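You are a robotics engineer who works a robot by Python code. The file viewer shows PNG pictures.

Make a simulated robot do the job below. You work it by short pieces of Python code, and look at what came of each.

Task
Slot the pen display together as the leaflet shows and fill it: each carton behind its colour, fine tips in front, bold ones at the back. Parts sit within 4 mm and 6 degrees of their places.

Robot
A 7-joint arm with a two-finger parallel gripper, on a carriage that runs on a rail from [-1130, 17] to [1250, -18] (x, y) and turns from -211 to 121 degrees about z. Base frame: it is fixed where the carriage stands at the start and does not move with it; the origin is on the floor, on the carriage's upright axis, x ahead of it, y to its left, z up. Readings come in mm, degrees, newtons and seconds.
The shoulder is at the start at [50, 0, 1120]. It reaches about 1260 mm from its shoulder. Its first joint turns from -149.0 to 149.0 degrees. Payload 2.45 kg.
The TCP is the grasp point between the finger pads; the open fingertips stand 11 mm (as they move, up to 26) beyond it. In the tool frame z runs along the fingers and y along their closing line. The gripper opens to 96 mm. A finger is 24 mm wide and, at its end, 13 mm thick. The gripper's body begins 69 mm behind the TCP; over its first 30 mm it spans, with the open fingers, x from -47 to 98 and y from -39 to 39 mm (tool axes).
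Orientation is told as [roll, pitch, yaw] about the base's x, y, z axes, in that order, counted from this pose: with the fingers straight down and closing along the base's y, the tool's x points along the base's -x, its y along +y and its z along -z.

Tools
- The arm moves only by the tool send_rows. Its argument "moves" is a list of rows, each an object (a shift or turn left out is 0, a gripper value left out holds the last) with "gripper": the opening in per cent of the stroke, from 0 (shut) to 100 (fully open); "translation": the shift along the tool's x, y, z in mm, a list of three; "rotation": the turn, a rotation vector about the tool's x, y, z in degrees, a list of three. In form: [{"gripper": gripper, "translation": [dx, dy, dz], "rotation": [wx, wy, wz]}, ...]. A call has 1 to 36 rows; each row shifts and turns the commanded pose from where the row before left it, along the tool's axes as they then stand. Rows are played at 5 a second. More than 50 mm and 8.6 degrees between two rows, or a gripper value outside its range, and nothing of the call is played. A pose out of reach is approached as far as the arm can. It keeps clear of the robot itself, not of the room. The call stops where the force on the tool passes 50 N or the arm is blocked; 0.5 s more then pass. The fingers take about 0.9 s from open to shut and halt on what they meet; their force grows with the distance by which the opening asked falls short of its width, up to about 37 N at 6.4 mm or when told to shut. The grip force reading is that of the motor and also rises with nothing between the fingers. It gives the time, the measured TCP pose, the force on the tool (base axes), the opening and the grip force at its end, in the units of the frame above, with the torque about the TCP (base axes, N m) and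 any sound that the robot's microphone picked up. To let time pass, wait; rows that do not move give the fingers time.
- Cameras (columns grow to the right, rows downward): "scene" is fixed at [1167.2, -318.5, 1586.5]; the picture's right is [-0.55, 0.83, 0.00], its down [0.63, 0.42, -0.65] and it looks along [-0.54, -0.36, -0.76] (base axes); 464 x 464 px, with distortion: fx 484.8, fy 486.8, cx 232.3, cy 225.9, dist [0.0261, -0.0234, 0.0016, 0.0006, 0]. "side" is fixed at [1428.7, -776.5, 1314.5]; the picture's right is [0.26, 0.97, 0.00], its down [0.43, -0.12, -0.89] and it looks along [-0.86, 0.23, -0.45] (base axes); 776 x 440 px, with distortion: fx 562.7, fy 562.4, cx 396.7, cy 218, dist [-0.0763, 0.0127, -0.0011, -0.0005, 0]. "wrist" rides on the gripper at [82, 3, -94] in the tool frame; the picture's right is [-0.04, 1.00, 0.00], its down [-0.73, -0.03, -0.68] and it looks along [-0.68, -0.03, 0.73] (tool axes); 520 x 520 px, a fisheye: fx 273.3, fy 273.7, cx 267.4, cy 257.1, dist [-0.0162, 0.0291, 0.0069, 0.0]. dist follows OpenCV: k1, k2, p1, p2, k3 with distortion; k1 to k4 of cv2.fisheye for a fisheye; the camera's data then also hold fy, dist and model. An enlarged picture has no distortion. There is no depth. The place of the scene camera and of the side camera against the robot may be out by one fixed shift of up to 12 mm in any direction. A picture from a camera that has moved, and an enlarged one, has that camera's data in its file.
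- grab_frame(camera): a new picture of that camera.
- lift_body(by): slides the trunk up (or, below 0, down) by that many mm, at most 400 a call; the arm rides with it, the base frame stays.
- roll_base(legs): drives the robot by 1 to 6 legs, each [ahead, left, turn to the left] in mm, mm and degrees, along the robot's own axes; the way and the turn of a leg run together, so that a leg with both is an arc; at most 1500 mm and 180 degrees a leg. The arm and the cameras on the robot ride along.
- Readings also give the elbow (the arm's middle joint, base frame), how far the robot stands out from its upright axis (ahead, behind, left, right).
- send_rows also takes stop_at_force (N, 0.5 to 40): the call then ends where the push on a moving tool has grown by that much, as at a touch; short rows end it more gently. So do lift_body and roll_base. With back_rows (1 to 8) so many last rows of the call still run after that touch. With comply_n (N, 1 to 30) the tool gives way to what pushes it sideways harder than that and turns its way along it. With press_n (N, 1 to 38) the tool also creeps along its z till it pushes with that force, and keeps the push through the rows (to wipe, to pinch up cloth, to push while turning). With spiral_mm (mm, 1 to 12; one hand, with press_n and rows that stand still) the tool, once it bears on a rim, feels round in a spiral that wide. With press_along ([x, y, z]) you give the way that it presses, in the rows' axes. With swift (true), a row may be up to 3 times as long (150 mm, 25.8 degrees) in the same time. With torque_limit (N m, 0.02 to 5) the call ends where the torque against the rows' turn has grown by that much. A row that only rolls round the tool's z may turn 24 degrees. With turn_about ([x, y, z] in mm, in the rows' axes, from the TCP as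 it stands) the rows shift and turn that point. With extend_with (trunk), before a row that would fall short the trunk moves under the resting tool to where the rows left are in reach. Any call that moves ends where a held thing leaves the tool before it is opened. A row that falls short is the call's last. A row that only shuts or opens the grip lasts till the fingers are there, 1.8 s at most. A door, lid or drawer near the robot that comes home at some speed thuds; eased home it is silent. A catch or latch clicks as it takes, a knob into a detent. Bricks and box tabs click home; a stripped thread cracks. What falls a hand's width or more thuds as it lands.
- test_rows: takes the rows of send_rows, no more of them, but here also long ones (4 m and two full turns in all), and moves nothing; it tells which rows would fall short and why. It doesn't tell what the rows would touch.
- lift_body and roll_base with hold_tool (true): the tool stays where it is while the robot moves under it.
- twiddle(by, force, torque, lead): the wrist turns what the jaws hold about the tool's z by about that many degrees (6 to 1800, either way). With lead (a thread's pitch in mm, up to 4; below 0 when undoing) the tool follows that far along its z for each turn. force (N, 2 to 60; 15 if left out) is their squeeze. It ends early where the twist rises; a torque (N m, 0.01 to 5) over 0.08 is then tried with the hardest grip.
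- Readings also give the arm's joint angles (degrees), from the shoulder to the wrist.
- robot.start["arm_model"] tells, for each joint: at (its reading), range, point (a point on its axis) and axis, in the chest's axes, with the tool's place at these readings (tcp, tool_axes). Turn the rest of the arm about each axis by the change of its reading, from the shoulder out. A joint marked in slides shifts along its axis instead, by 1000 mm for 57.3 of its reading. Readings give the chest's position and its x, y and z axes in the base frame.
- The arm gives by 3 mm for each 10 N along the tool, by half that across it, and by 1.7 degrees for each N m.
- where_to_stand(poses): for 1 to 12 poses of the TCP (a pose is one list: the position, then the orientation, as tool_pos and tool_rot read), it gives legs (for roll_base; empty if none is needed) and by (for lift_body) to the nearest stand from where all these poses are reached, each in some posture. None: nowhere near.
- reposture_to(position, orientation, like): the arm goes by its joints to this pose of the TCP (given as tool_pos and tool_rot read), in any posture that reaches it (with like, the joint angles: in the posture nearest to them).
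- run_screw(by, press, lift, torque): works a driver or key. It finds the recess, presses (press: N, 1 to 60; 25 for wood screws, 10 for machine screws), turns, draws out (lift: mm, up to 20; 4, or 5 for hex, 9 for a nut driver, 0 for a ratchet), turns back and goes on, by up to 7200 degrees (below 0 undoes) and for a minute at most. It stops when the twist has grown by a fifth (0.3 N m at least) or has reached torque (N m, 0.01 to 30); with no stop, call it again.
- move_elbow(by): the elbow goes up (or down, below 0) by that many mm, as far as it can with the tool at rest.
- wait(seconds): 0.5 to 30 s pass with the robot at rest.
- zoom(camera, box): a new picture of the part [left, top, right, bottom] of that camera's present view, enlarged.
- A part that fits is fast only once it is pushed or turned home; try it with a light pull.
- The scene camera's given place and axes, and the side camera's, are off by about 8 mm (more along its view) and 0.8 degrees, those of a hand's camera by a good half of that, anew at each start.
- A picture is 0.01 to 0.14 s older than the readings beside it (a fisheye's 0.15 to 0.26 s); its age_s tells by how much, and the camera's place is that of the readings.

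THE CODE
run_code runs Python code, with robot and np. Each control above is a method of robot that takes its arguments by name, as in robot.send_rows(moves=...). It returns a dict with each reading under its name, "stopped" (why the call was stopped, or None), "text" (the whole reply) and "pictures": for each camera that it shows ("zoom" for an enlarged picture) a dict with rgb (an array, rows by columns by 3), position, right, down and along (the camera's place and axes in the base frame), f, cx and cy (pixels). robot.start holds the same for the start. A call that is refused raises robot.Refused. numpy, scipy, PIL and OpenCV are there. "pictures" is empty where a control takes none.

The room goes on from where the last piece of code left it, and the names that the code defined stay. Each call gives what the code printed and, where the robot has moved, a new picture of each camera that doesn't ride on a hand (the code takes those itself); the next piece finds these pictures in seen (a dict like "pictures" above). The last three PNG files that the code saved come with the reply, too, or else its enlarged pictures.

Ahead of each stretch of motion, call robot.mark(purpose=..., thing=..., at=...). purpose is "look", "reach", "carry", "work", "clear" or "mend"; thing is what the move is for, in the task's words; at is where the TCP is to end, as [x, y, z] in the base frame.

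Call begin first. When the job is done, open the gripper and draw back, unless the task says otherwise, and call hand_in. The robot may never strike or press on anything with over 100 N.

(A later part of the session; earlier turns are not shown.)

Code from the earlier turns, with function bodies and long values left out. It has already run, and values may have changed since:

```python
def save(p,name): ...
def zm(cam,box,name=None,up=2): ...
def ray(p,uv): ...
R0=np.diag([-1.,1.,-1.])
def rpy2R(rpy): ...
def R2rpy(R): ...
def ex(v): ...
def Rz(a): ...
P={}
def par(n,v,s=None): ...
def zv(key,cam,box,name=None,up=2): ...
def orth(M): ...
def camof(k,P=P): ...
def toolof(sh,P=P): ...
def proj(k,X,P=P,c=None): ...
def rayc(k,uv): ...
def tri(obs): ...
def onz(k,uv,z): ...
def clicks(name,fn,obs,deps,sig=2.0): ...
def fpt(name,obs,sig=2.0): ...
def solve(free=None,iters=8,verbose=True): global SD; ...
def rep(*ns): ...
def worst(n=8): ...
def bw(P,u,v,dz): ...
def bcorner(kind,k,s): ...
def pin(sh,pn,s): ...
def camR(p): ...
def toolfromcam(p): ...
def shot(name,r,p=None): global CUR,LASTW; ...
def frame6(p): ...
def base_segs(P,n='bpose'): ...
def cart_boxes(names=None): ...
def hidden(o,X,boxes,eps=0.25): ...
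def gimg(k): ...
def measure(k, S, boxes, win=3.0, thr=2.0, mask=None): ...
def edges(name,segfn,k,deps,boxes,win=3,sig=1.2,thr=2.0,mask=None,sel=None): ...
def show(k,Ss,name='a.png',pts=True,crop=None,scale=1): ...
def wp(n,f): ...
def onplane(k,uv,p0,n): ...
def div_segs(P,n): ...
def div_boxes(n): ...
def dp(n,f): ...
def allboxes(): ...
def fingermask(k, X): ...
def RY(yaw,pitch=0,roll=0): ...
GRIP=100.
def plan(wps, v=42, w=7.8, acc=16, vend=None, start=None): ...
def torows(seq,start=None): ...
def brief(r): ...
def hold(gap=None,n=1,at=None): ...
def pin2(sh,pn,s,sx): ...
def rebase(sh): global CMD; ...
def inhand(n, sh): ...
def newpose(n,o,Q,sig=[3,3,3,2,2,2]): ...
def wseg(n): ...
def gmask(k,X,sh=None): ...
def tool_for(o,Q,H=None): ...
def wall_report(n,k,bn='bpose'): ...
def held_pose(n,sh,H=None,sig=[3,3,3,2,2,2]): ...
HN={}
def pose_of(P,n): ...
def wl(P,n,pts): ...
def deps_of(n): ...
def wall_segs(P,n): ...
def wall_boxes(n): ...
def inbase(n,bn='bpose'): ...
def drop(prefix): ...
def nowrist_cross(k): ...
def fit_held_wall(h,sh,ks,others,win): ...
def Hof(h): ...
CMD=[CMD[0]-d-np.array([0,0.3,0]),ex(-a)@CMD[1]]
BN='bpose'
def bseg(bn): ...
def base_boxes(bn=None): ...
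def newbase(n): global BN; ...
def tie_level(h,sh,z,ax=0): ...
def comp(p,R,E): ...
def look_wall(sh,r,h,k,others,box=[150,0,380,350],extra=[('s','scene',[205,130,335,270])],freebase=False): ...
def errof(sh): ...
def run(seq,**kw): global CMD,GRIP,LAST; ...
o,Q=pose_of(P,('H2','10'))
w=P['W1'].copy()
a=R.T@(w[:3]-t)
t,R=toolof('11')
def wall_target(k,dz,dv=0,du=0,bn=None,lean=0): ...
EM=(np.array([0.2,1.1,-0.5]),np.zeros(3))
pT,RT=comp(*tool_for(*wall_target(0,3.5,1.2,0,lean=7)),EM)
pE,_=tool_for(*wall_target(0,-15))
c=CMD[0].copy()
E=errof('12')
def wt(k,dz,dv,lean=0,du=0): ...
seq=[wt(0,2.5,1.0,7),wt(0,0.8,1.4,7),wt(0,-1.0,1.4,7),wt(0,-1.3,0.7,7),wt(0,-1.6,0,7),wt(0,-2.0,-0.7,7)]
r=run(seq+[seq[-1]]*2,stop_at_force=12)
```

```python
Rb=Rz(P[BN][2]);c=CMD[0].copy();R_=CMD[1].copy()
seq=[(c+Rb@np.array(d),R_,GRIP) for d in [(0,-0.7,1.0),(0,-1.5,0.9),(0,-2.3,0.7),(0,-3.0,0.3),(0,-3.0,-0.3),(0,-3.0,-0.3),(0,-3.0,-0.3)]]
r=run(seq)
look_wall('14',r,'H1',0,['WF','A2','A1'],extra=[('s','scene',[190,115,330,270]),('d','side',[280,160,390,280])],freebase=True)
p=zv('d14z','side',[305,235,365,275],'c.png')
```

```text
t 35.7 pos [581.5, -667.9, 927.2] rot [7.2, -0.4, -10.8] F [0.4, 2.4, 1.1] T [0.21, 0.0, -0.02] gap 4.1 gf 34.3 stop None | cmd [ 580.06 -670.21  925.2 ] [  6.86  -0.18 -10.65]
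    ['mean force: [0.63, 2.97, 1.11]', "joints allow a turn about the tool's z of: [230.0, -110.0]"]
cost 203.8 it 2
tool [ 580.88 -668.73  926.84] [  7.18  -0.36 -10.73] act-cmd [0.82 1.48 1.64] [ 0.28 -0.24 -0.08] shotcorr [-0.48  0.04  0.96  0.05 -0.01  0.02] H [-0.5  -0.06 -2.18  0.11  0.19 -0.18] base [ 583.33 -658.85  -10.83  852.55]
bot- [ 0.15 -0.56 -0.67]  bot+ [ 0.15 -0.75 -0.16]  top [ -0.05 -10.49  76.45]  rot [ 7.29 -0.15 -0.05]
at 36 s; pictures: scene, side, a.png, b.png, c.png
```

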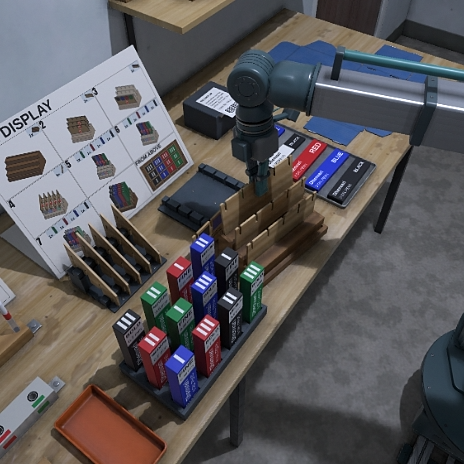

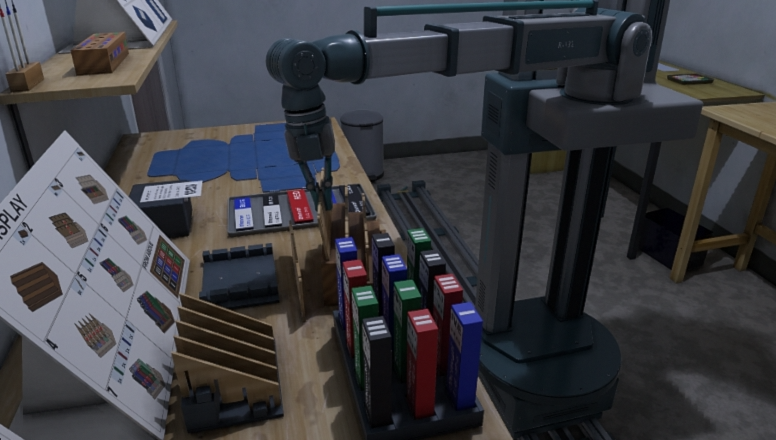

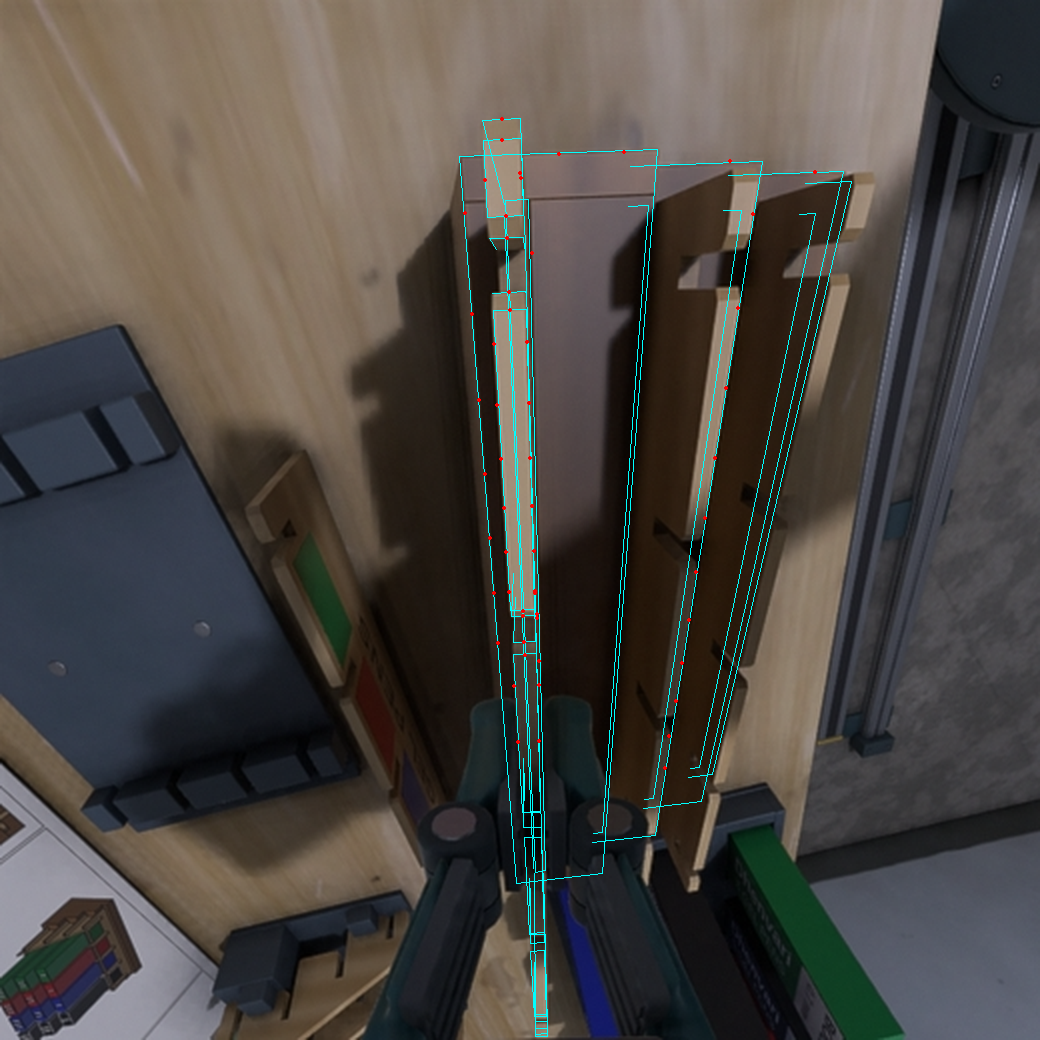

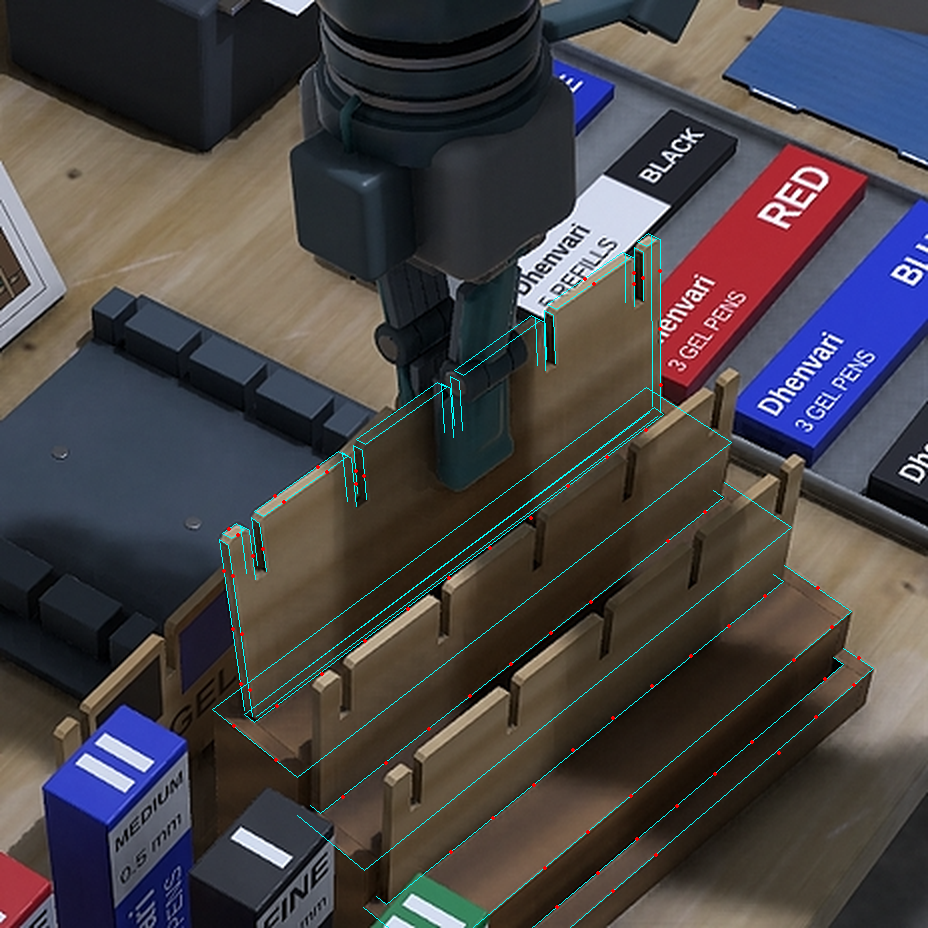

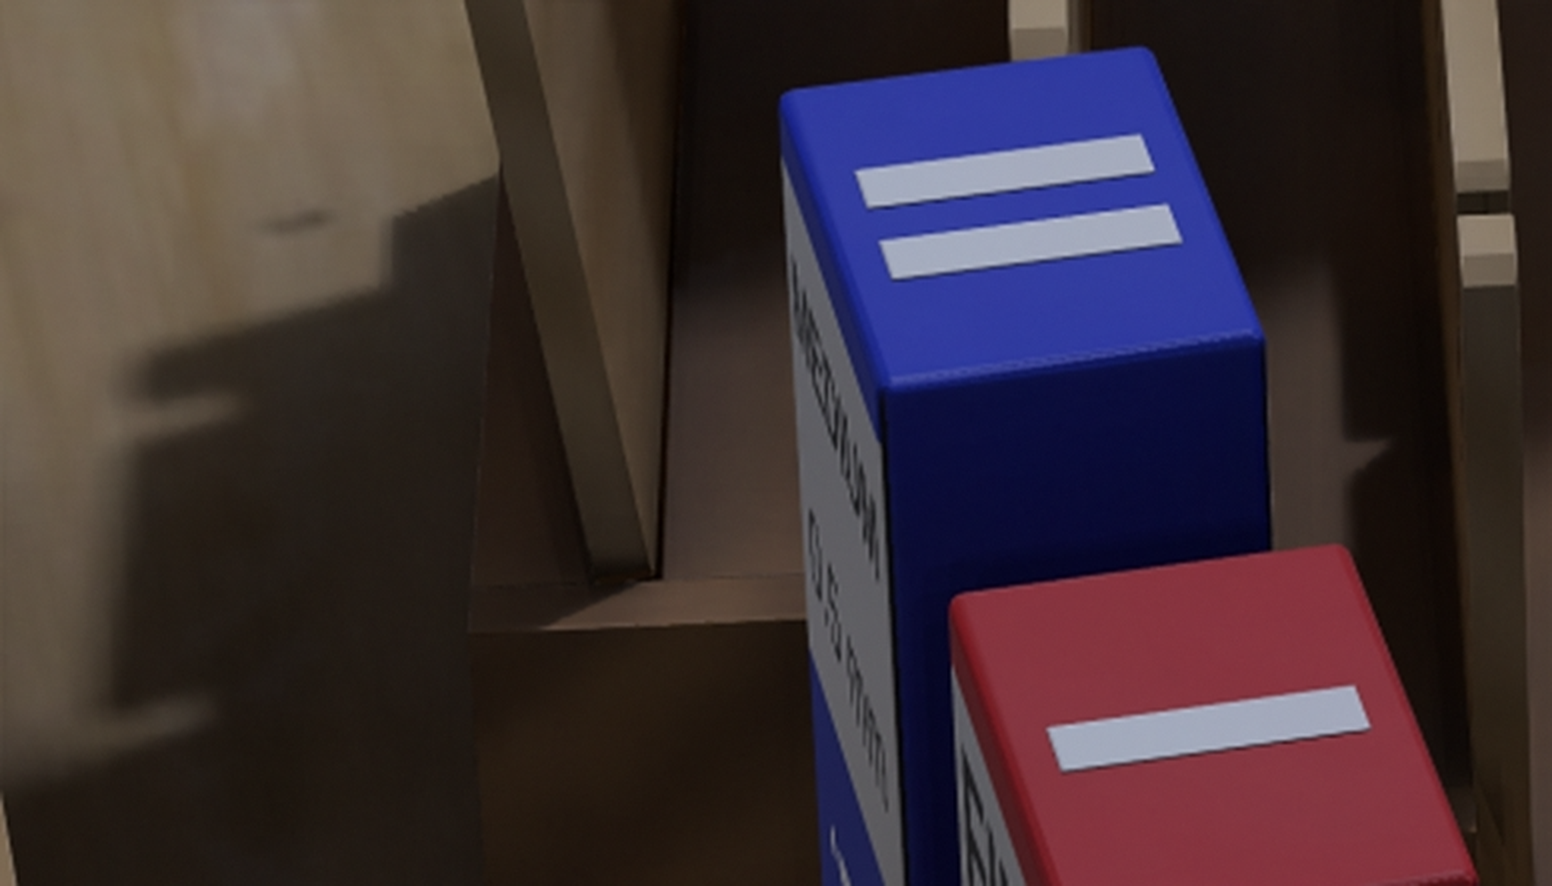

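```python
HAND=Hof('H1');bl=HAND[0]+HAND[1]@[0,0,-P['wdim'][2]]
b0=CMD[0]+CMD[1]@bl;R_=CMD[1].copy();Rb=Rz(P[BN][2]);uax=Rb[:,0]
def st(dlean,dv,dz):
    R=ex(uax*dlean)@R_;return (b0+Rb@[0,dv,dz]-R@bl,R,GRIP)
seq=[st(-0.6,0.3,-1.3),st(-2.4,0.5,-2.2),st(-4.6,0.6,-3.0),st(-6.3,0.7,-4.0),st(-7.0,0.8,-6.5),st(-7.0,0.8,-10.5),st(-7.0,0.8,-14.5),st(-7.0,0.8,-18)]
r=run(seq,stop_at_force=8)
look_wall('15',r,'H1',0,['WF','A2','A1'],extra=[('s','scene',[190,115,330,270]),('d','side',[280,160,390,280])],freebase=True)
```

```text
t 38.1 pos [583.1, -657.7, 912.0] rot [0.0, -0.2, -10.6] F [-0.1, -0.6, 1.0] T [0.01, 0.11, 0.01] gap 4.1 gf 34.8 stop stopped in row 8: the force on the tool changed by as much as was asked; the commanded pose now lies on the row's line, as far along as the tool got | cmd [ 581.93 -660.41  911.5 ] [ -0.14  -0.15 -10.63]
    ["joints allow a turn about the tool's z of: [230.0, -110.0]", "stopped in row 8: the force on the tool changed by as much as was asked; the commanded pose now lies on the row's line, as far along as the tool got"]
cost 215.1 it 2
tool [ 582.96 -658.83  911.95] [ -0.1   -0.13 -10.64] act-cmd [1.02 1.58 0.45] [ 0.05  0.02 -0.01] shotcorr [ 0.68 -0.61 -0.2  -0.01 -0.03 -0.03] H [-0.51 -0.04 -2.23  0.11  0.18 -0.19] base [ 583.21 -658.8   -10.75  852.55]
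bot- [  0.2    0.03 -15.78]  bot+ [  0.2   -0.24 -15.96]  top [ 0.27 -0.12 61.63]  rot [ 0.01  0.05 -0.08]
at 38 s; pictures: scene, side, a.png, b.png
```

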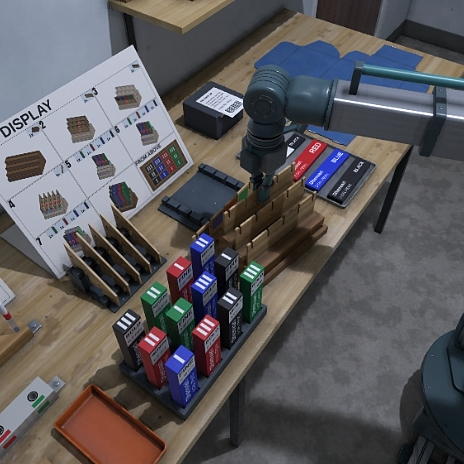

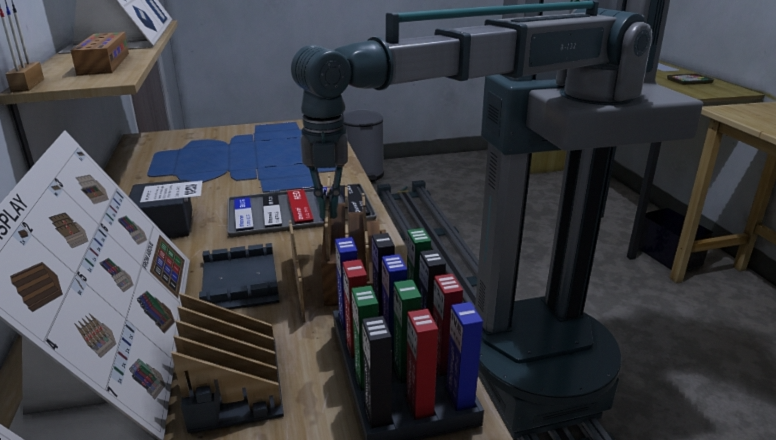

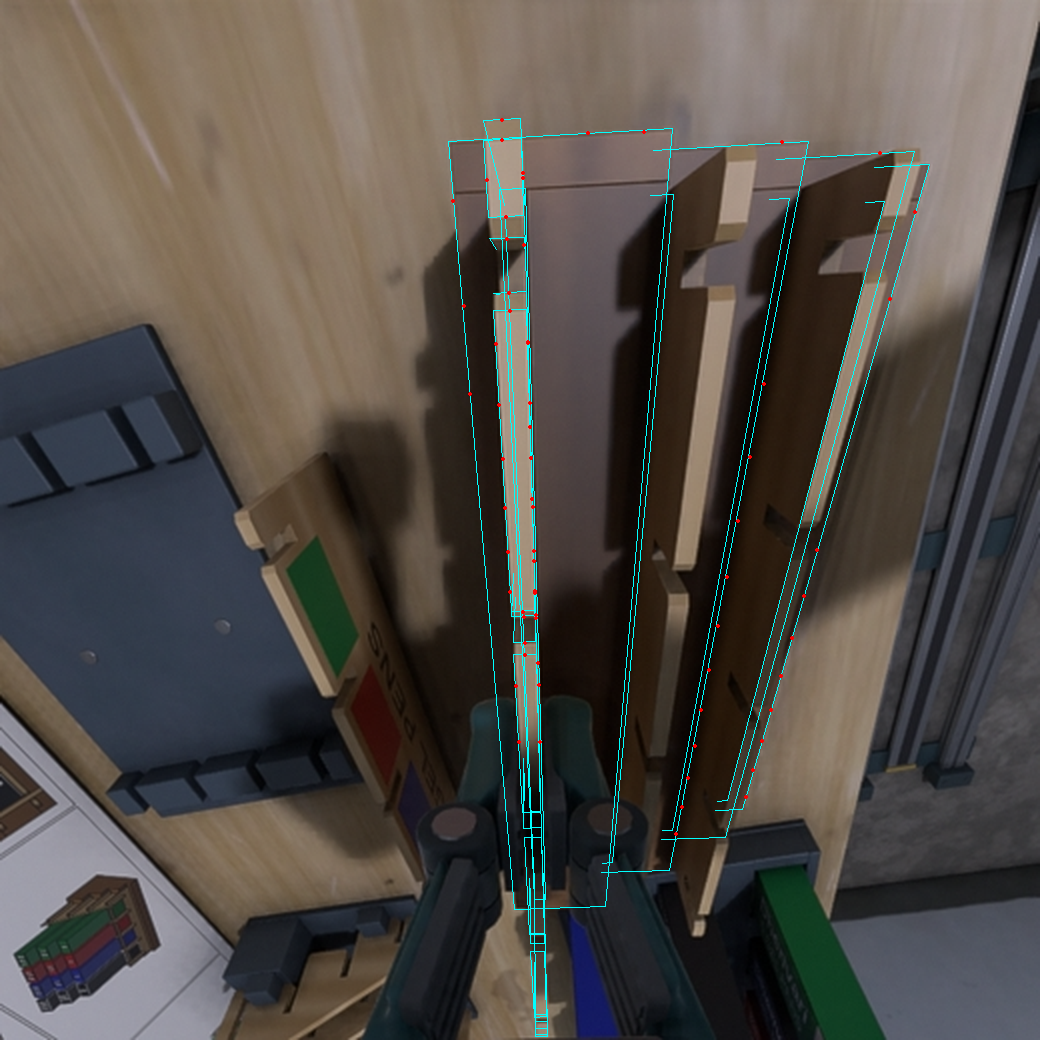

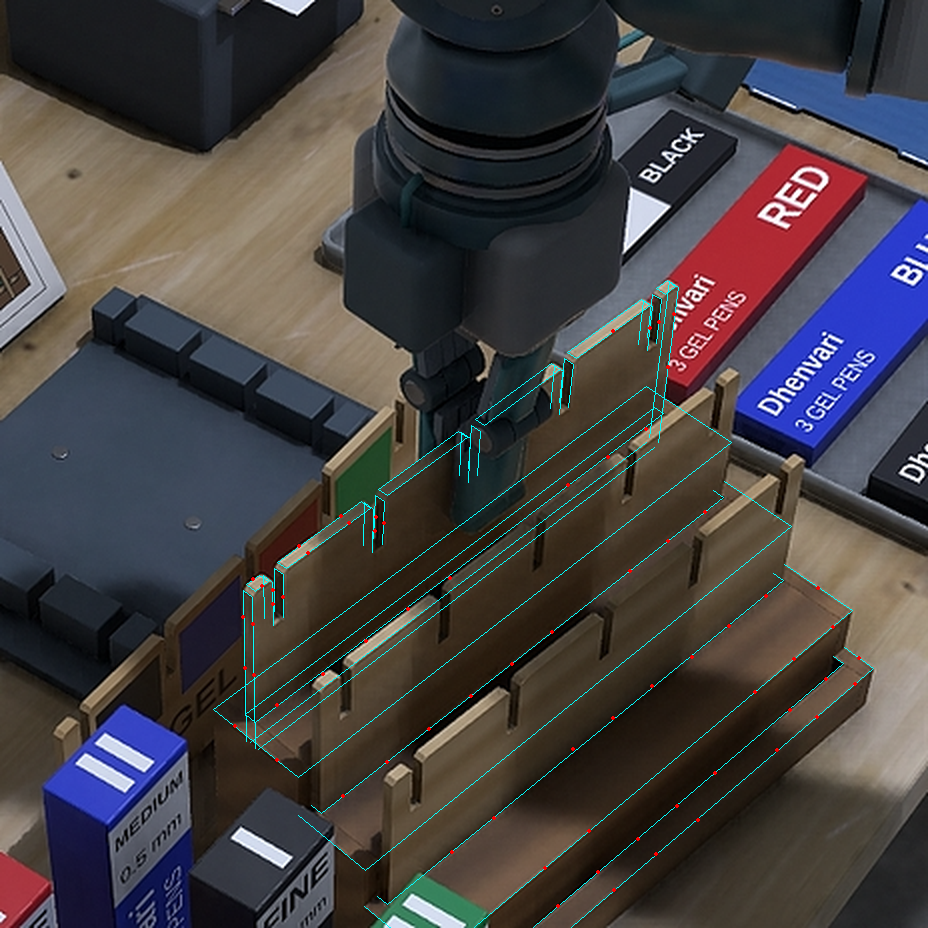

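```python
o,Q=pose_of(P,('H1','15'));newpose('A0',o+[0,0,0.6],Q,[.7,.7,.5,1.5,.2,.2])
w=P['WF'].copy();c=CMD[0].copy()
robot.mark(purpose='clear',thing='cross wall',at=[float(c[0]),float(c[1]),960.])
r=run(hold(18,1))
robot.mark(purpose='reach',thing='colour front',at=[float(w[0]),float(w[1]),float(w[2]+4)])
tg=np.array([w[0],w[1],w[2]+4])-np.array([0.2,0.9,-0.3])
seq=plan([([c[0],c[1],968],None,20,None),([tg[0],tg[1],968],RY(w[5]),30,None),(tg,None,0,None)],v=36,vend=8)
print(len(seq));r=run(seq+hold(None,1,seq[-1][:2]))
shot('16',r);p=zv('w16a','wrist',[130,0,400,350])
for win in (6,4,2):
    bx=sum([wall_boxes(m) for m in ['WF','A2','A1','A0']],[])+base_boxes()+cart_boxes()
    edges('WF',wseg('WF'),'w16a',['WF','wdim'],bx,win,mask=gmask);edges('base',bseg(BN),'w16a',[BN,'bdim'],bx,win,mask=gmask)
    solve(free=['shot_16'],iters=3)
print(errof('16'),P['shot_16']);t,R=toolof('16');print(R.T@(w[:3]-t),R2rpy(R),w[5])
show('w16a',[wall_segs(P,'WF'),base_segs(P,BN),wall_segs(P,'A0')],'a.png')
```

```text
t 38.9 pos [582.7, -659.0, 913.2] rot [0.0, -0.2, -10.6] F [0.6, -0.1, 0.7] T [0.0, 0.01, -0.02] gap 18.0 gf 0.1 stop None | cmd [ 581.93 -660.41  911.5 ] [ -0.14  -0.15 -10.63]
    ['mean force: [-0.04, 0.19, 0.22]', "joints allow a turn about the tool's z of: [230.0, -110.0]"]
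10
t 41.3 pos [620.9, -724.1, 855.3] rot [0.2, 0.1, -2.0] F [-0.1, 0.0, -0.2] T [-0.01, 0.0, -0.04] gap 18.0 gf 0.0 stop None | cmd [ 620.91 -723.73  854.63] [ 0.    0.   -1.75]
    ["joints allow a turn about the tool's z of: [240.0, -100.0]"]
cost 148.0 it 2
cost 126.1 it 2
cost 55.4 it 2
(array([-0.59885098, -0.6686996 ,  1.77368303]), array([ 0.1327692 ,  0.13630191, -0.185762  ])) [-0.13020189  0.01857355  0.80464897 -0.00449882  0.00725229 -0.01366729]
[-0.7604317   1.58112213  6.07539326] [ 0.12832894  0.1404904  -1.93090589] -1.7453010504014892
at 41 s; pictures: scene, side, a.png
```

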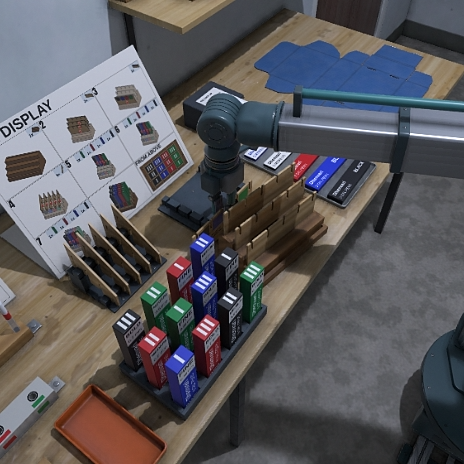

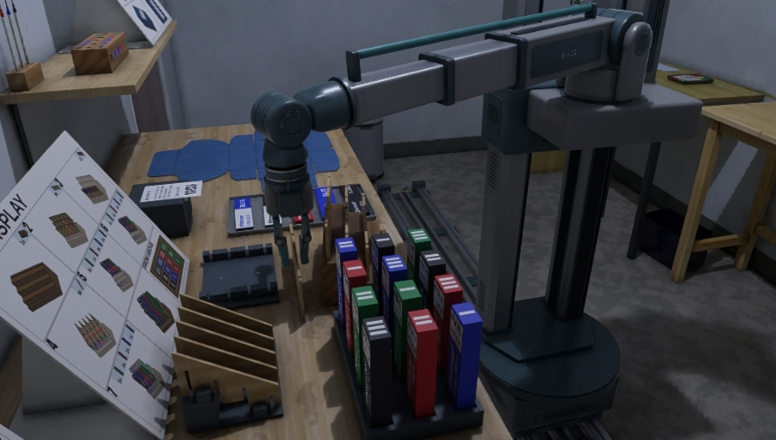

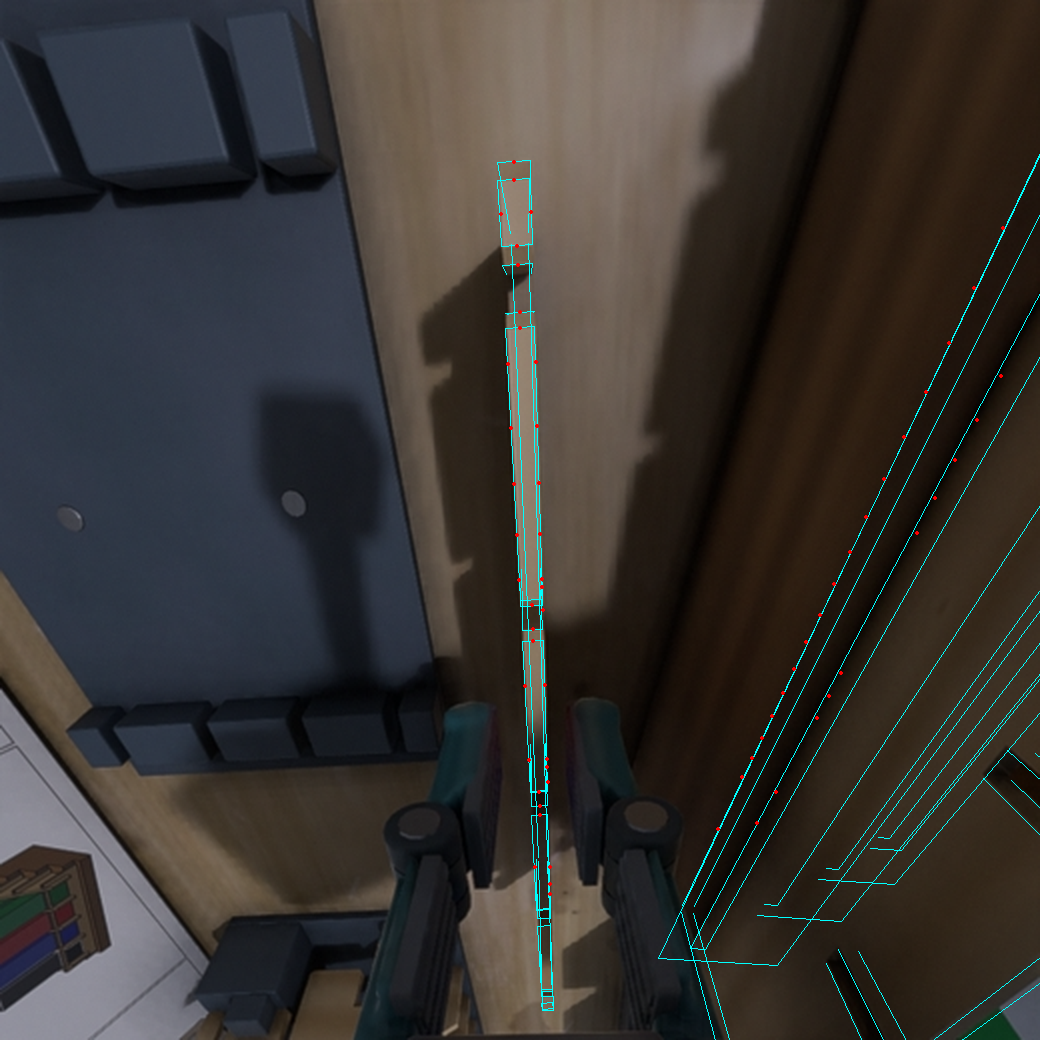

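```python
c=CMD[0]+np.array([0.3,1.2,-3]);R_=Rz(0.15)@CMD[1]
r=run([(c,R_,GRIP),(c,R_,GRIP),(c,R_,0.)])
shot('17',r);p=zv('w17a','wrist',[130,0,400,350])
t,R=toolof('17');a=R.T@(w[:3]-t);par('HF',[a[0],0.1,a[2],0.05,0,-0.1],[3,.3,3,.3,1,.3]);HN['HF']=R0.copy();tie_level('HF','17',w[2])
for win in (6,3,2):
    bx=sum([wall_boxes(m) for m in ['A2','A1','A0',('HF','17')]],[])+base_boxes()+cart_boxes()
    edges('base',bseg(BN),'w17a',[BN,'bdim'],bx,min(win,4),mask=gmask)
    fit_held_wall('HF','17',['w17a'],['A0'],win)
    solve(free=['HF','shot_17'],iters=3)
rep('HF','shot_17');print(errof('17'),pose_of(P,('HF','17'))[0],w)
show('w17a',[wall_segs(P,('HF','17')),base_segs(P,BN)],'a.png')
```

```text
t 42.7 pos [623.1, -723.4, 854.2] rot [0.2, 0.1, -1.5] F [-1.0, -0.8, 0.2] T [-0.01, 0.02, -0.03] gap 4.3 gf 34.0 stop None | cmd [ 621.21 -722.53  851.63] [ 0.   0.  -1.6]
    ['mean force: [0.15, 0.03, -0.22]', "joints allow a turn about the tool's z of: [240.0, -100.0]"]
cost 58.9 it 2
cost 53.9 it 2
cost 29.7 it 2
HF [ 2.64  0.06  1.89  0.09 -0.12 -0.19] +- [0.07 0.11 0.28 0.09 0.06 0.08]
shot_17 [-0.33 -0.58  0.23 -0.01 -0.01  0.03] +- [0.38 0.19 0.27 0.04 0.04 0.04]
(array([ 2.35145095, -1.51968642,  0.51299259]), array([0.19533515, 0.10870574, 0.07864535])) [ 620.92442585 -723.90859893  850.26428796] [ 621.11072145 -722.82888444  850.33359854    0.11626959    0.01014253   -1.74530105]
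at 43 s; pictures: scene, side, a.png
```

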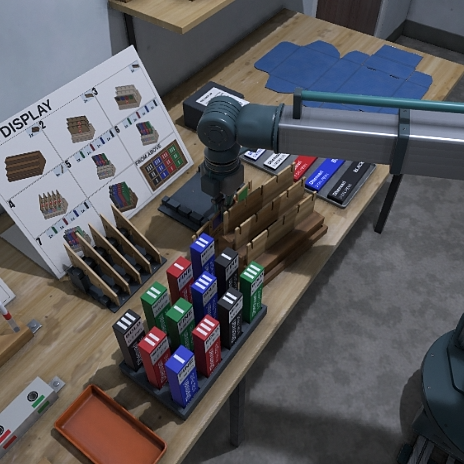

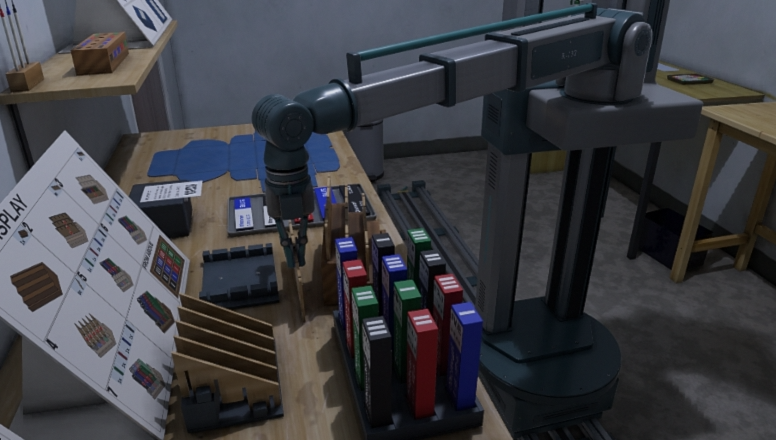

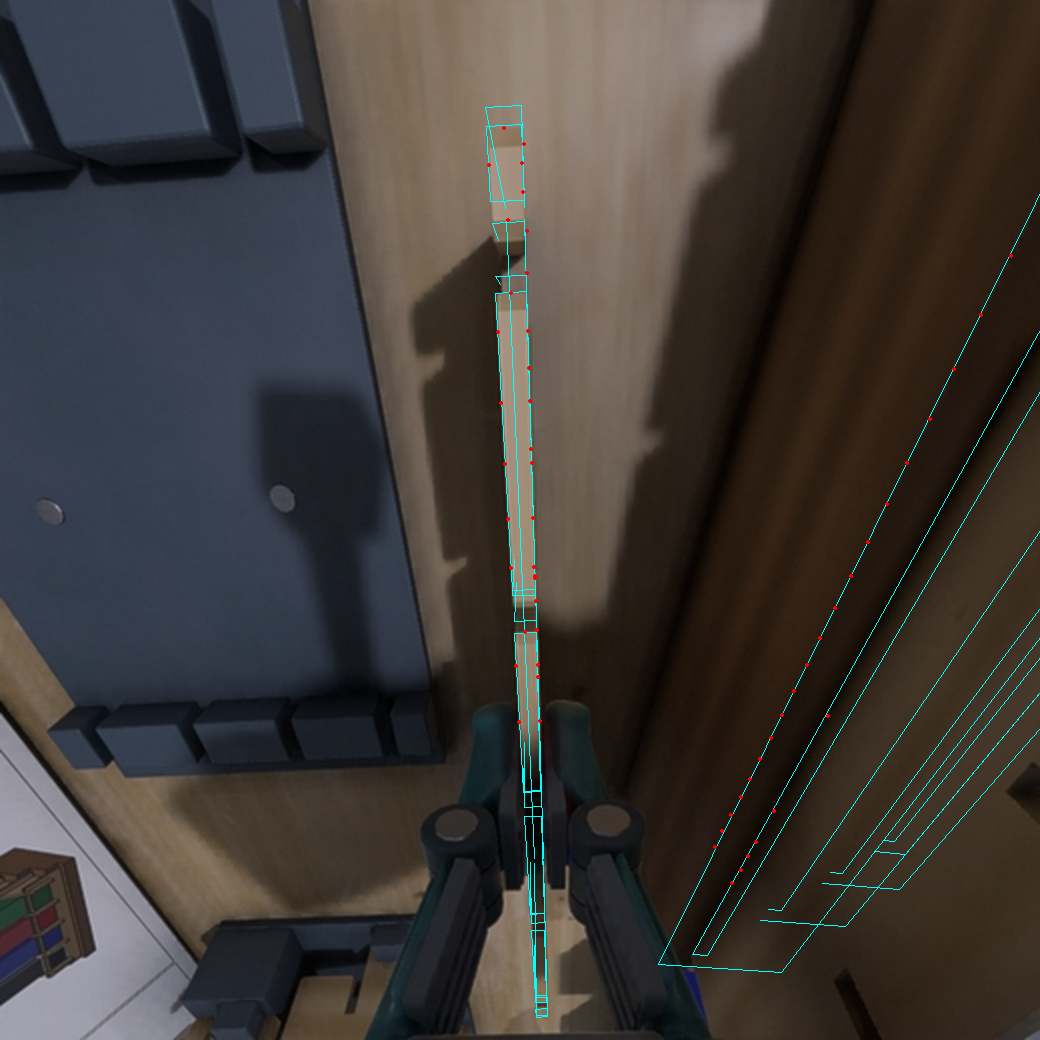

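```python
P['HF'][0]=1.1;P['shot_17'][0]-=1.0
for win in (3,2):
    fit_held_wall('HF','17',['w17a'],['A0'],win);solve(free=['HF','shot_17'],iters=3)
rep('HF','shot_17');print(errof('17'))
HAND=Hof('HF');EM=(np.array([0.4,0.5,0.0]),np.zeros(3))
pT,RT=comp(*tool_for(*wall_target(3,4,2.2)),EM)
pE,_=tool_for(*wall_target(3,-15))
robot.mark(purpose='carry',thing='colour front',at=[float(x) for x in pE])
c=CMD[0].copy()
seq=plan([([c[0],c[1]-2,1015],None,25,None),([pT[0]+1,pT[1]+5,1015],RT,35,None),(pT+[0.3,1.5,40],None,15,None),(pT,None,0,None)],v=42,vend=9)
print(len(seq));r=run(seq+hold(None,2,seq[-1][:2]))
look_wall('18',r,'HF',3,['A0','A2','A1'],extra=[('s','scene',[215,150,345,300])],freebase=True)
```

```text
cost 20.0 it 2
cost 19.9 it 2
HF [ 1.05  0.12  1.14  0.05 -0.1  -0.15] +- [0.04 0.11 0.21 0.09 0.06 0.08]
shot_17 [-0.26 -0.2  -0.41 -0.01 -0.02  0.02] +- [0.38 0.16 0.22 0.04 0.04 0.04]
(array([ 2.42427874, -1.13906326, -0.1267523 ]), array([0.19768879, 0.10005244, 0.07753948]))
15
t 46.2 pos [601.7, -568.8, 875.5] rot [0.2, 0.0, -10.8] F [-0.2, -0.1, 0.4] T [-0.01, -0.03, -0.01] gap 4.3 gf 34.7 stop None | cmd [ 601.3  -567.52  875.29] [ -0.05   0.1  -10.6 ]
    ['mean force: [0.11, -0.33, -0.65]', "joints allow a turn about the tool's z of: [220.0, -110.0]"]
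cost 48.4 it 2
tool [ 602.38 -567.76  875.08] [  0.23   0.04 -10.66] act-cmd [ 1.08 -0.24 -0.21] [ 0.26 -0.11 -0.06] shotcorr [ 0.13  0.1   0.33 -0.    0.01  0.01] H [ 1.04  0.13  1.11  0.04 -0.09 -0.11] base [ 583.16 -658.82  -10.86  852.55]
bot- [0.74 1.86 3.72]  bot+ [0.74 2.17 3.91]  top [ 0.67  1.66 81.31]  rot [ 0.26 -0.05  0.09]
at 46 s; pictures: scene, side, a.png, b.png
```

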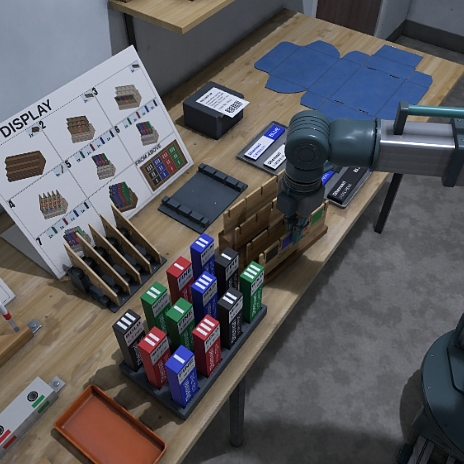

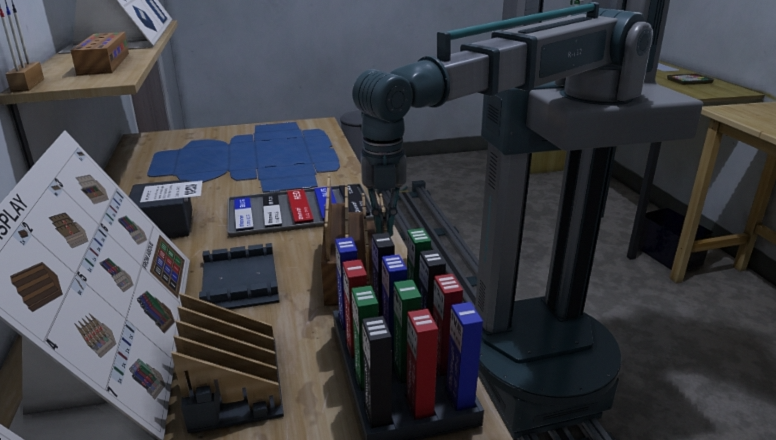

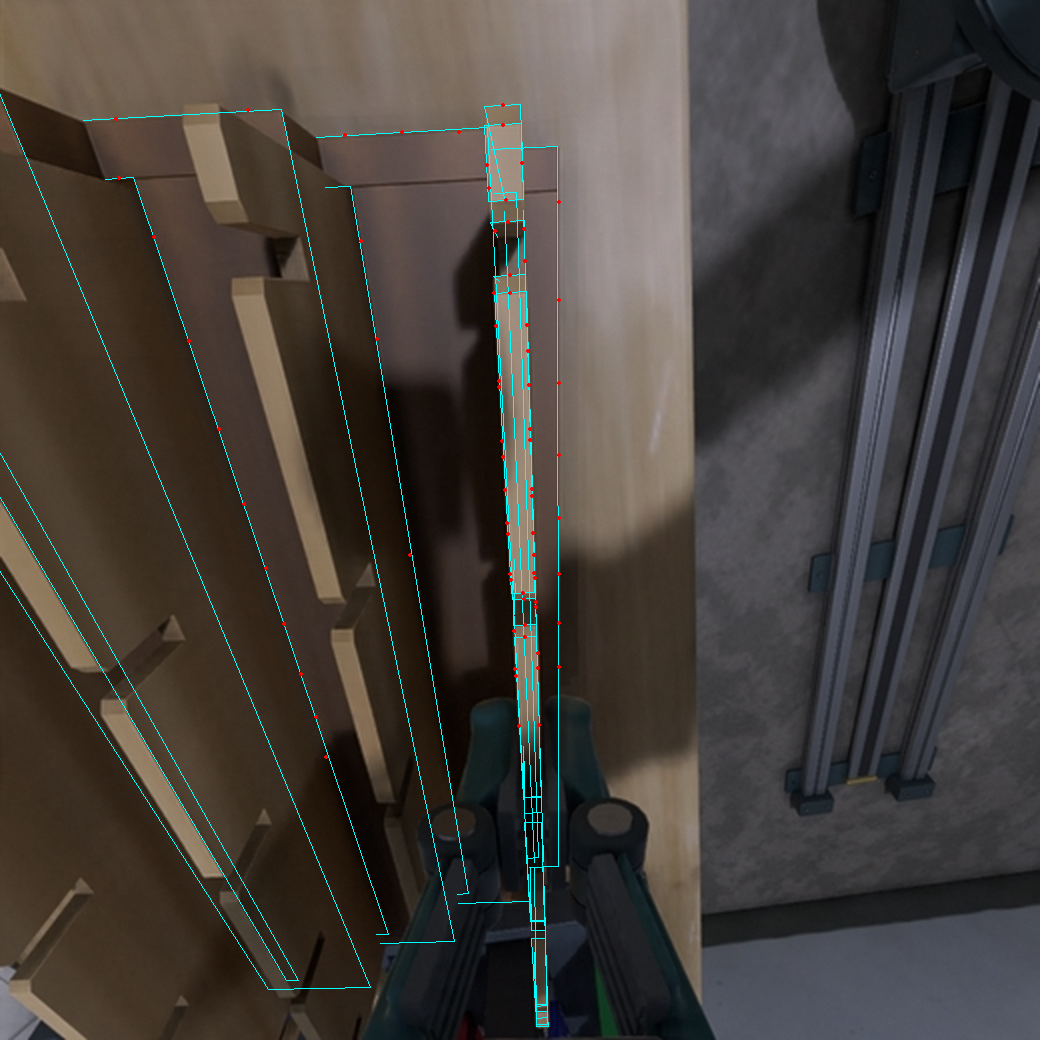

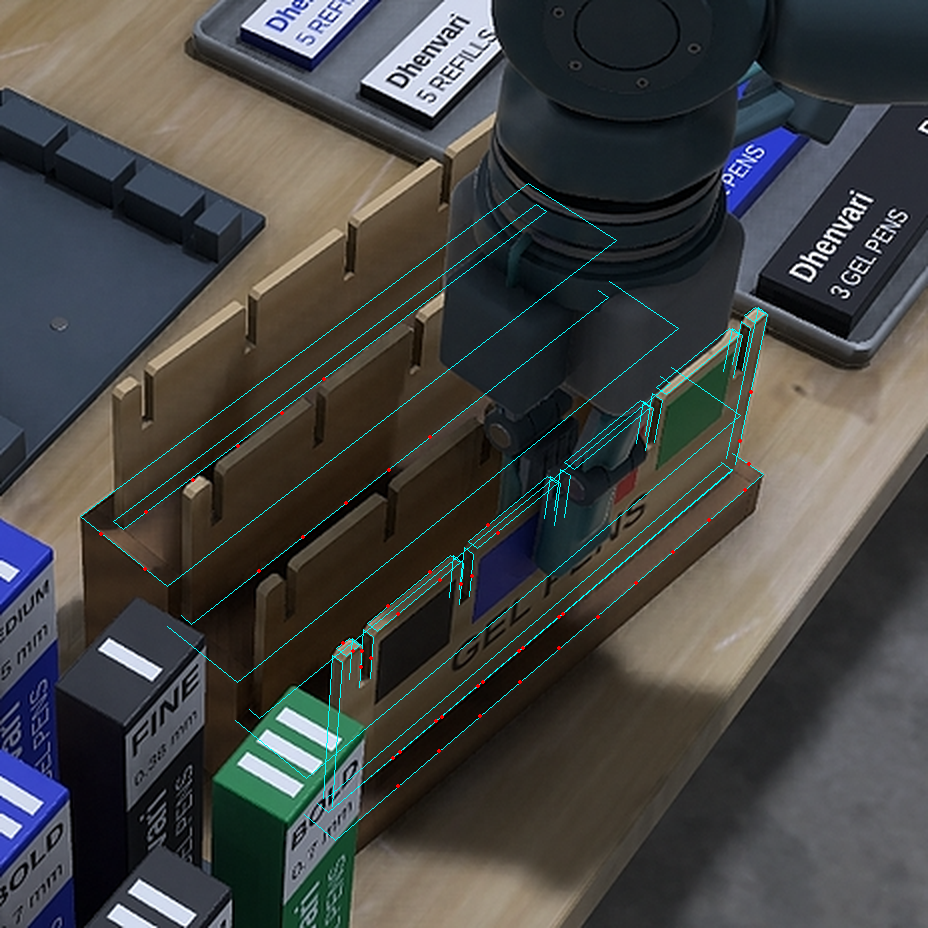

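```python
E=errof('18');HAND=Hof('HF')
seq=[wt(3,3,0.8),wt(3,2.2,-0.6)]
r=run(seq+[seq[-1]]*2)
look_wall('19',r,'HF',3,['A0','A2','A1'],extra=[('s','scene',[215,150,345,300])],freebase=True)
```

```text
t 47.3 pos [600.4, -569.2, 874.7] rot [-0.3, 0.0, -10.7] F [-0.8, 0.3, -0.5] T [0.04, 0.01, 0.04] gap 4.3 gf 34.9 stop None | cmd [ 600.22 -569.6   873.68] [ -0.32   0.15 -10.69]
    ['mean force: [-0.33, 0.33, -0.36]', "joints allow a turn about the tool's z of: [220.0, -110.0]"]
cost 57.1 it 2
tool [ 600.85 -569.04  874.08] [ -0.26   0.25 -10.72] act-cmd [0.63 0.56 0.4 ] [ 0.07  0.09 -0.03] shotcorr [ 0.32 -0.76  0.61  0.01  0.01  0.01] H [ 1.04  0.12  1.1   0.04 -0.09 -0.12] base [ 583.11 -658.95  -10.96  852.55]
bot- [-0.95 -0.3   3.12]  bot+ [-0.95  0.13  2.54]  top [-0.73  0.22 80.32]  rot [-0.22  0.16  0.12]
at 47 s; pictures: scene, side, a.png, b.png
```

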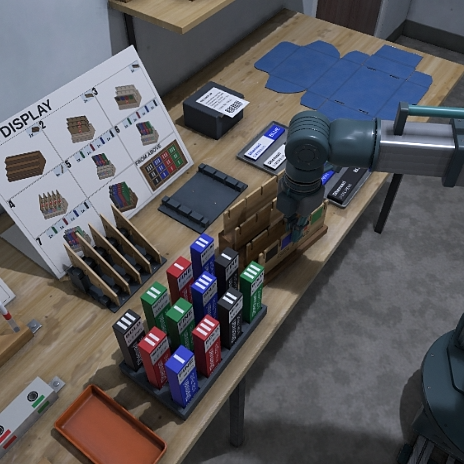

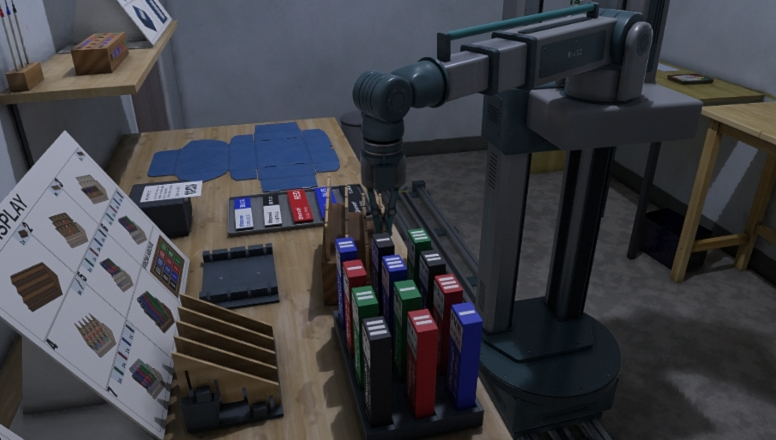

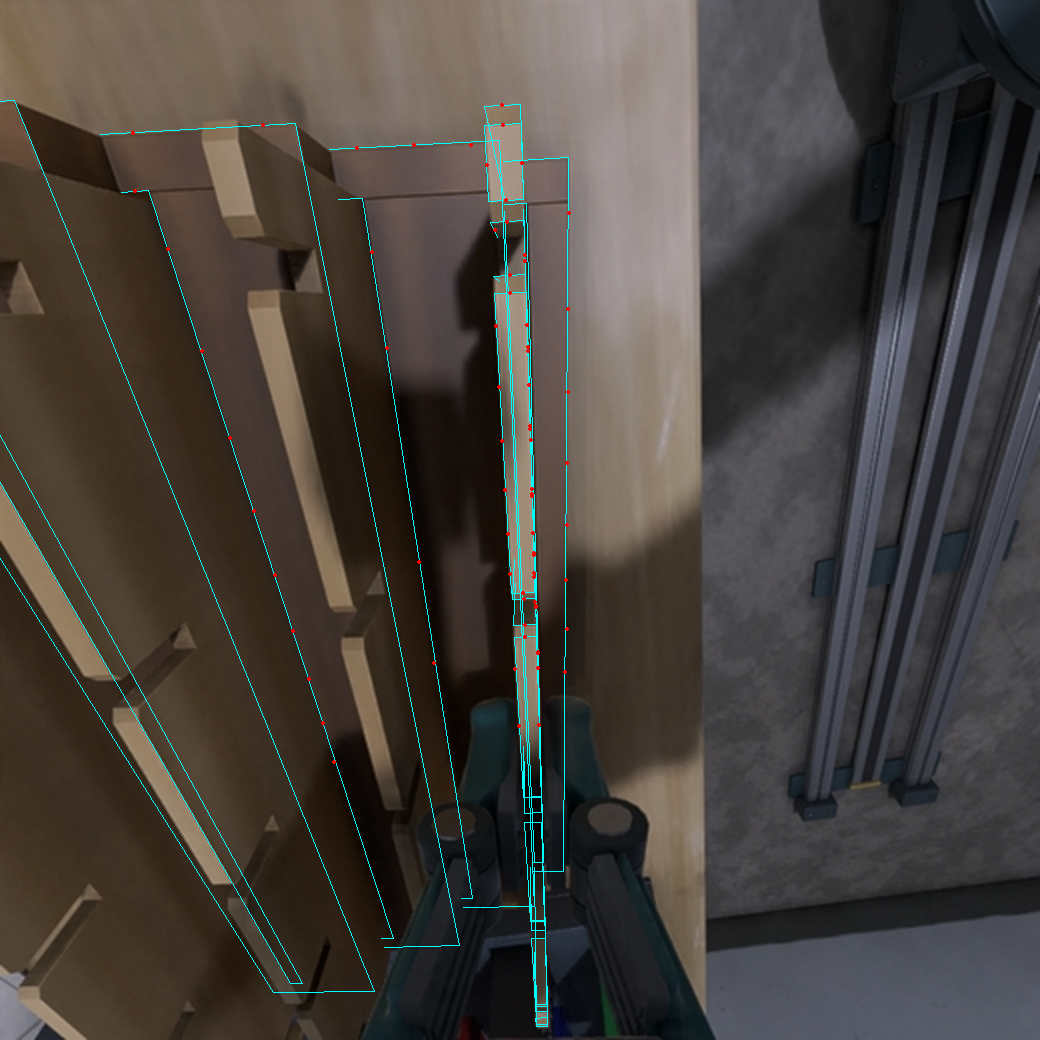

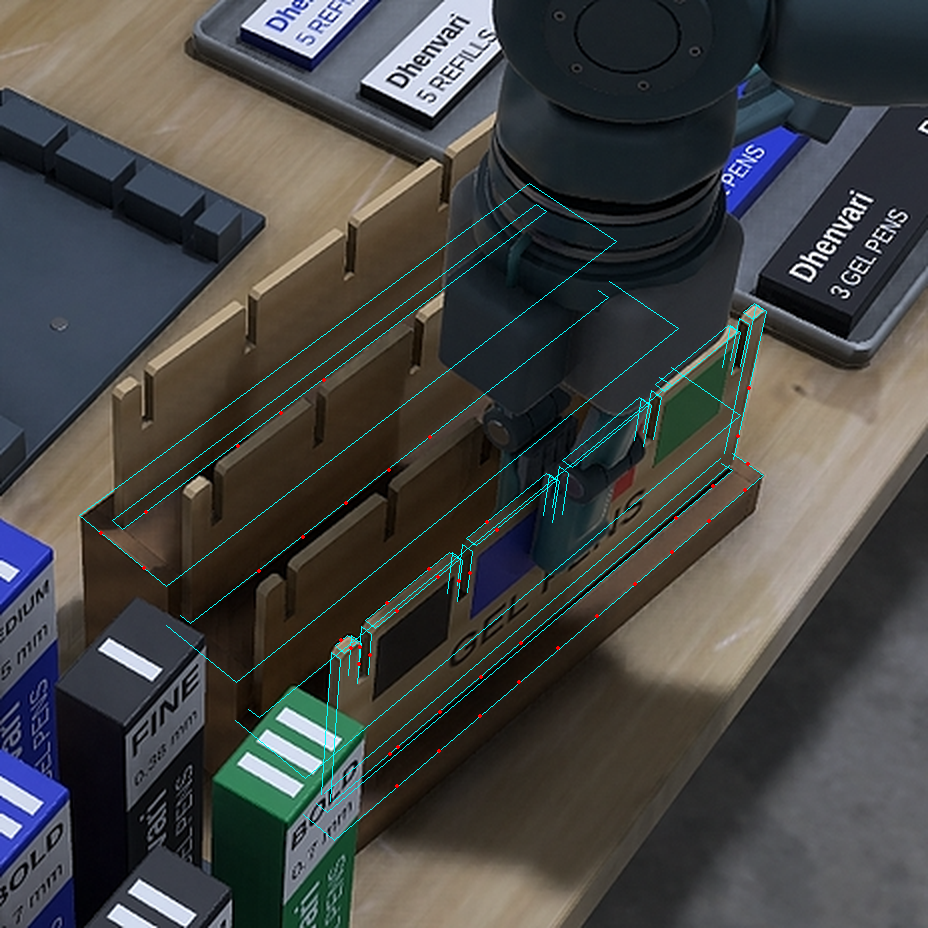

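```python
Rb=Rz(P[BN][2]);c=CMD[0].copy();Rn=ex([0.15,0,-0.1])@CMD[1]
p1=c+Rb@[0.7,-0.9,-1]
seq=[(p1,Rn,GRIP)]+plan([(p1+[0,0,-20],None,0,None)],v=4.5,acc=4,start=[p1,Rn])
r=run(seq,stop_at_force=7)
look_wall('20',r,'HF',3,['A0','A2','A1'],extra=[('s','scene',[215,150,345,300])],freebase=True)
```

```text
t 49.4 pos [602.2, -570.0, 857.0] rot [-0.2, -0.1, -10.7] F [-0.1, 0.3, 0.7] T [0.07, -0.02, -0.06] gap 4.3 gf 34.7 stop stopped in row 7: the force on the tool changed by as much as was asked; the commanded pose now lies on the row's line, as far along as the tool got | cmd [ 600.74 -570.62  856.5 ] [ -0.17   0.18 -10.79]
    ["joints allow a turn about the tool's z of: [220.0, -110.0]", "stopped in row 7: the force on the tool changed by as much as was asked; the commanded pose now lies on the row's line, as far along as the tool got"]
cost 70.4 it 2
tool [ 601.78 -569.61  856.19] [ -0.17   0.1  -10.7 ] act-cmd [ 1.04  1.01 -0.31] [-0.01 -0.09  0.09] shotcorr [-0.01  0.19 -0.37  0.   -0.01 -0.01] H [ 1.04  0.09  1.07  0.06 -0.09 -0.12] base [ 583.2  -658.99  -10.89  852.55]
bot- [  0.31  -0.45 -15.03]  bot+ [  0.31  -0.18 -15.06]  top [ 0.32 -0.17 62.45]  rot [-0.1   0.01  0.08]
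at 49 s; pictures: scene, side, a.png, b.png
```

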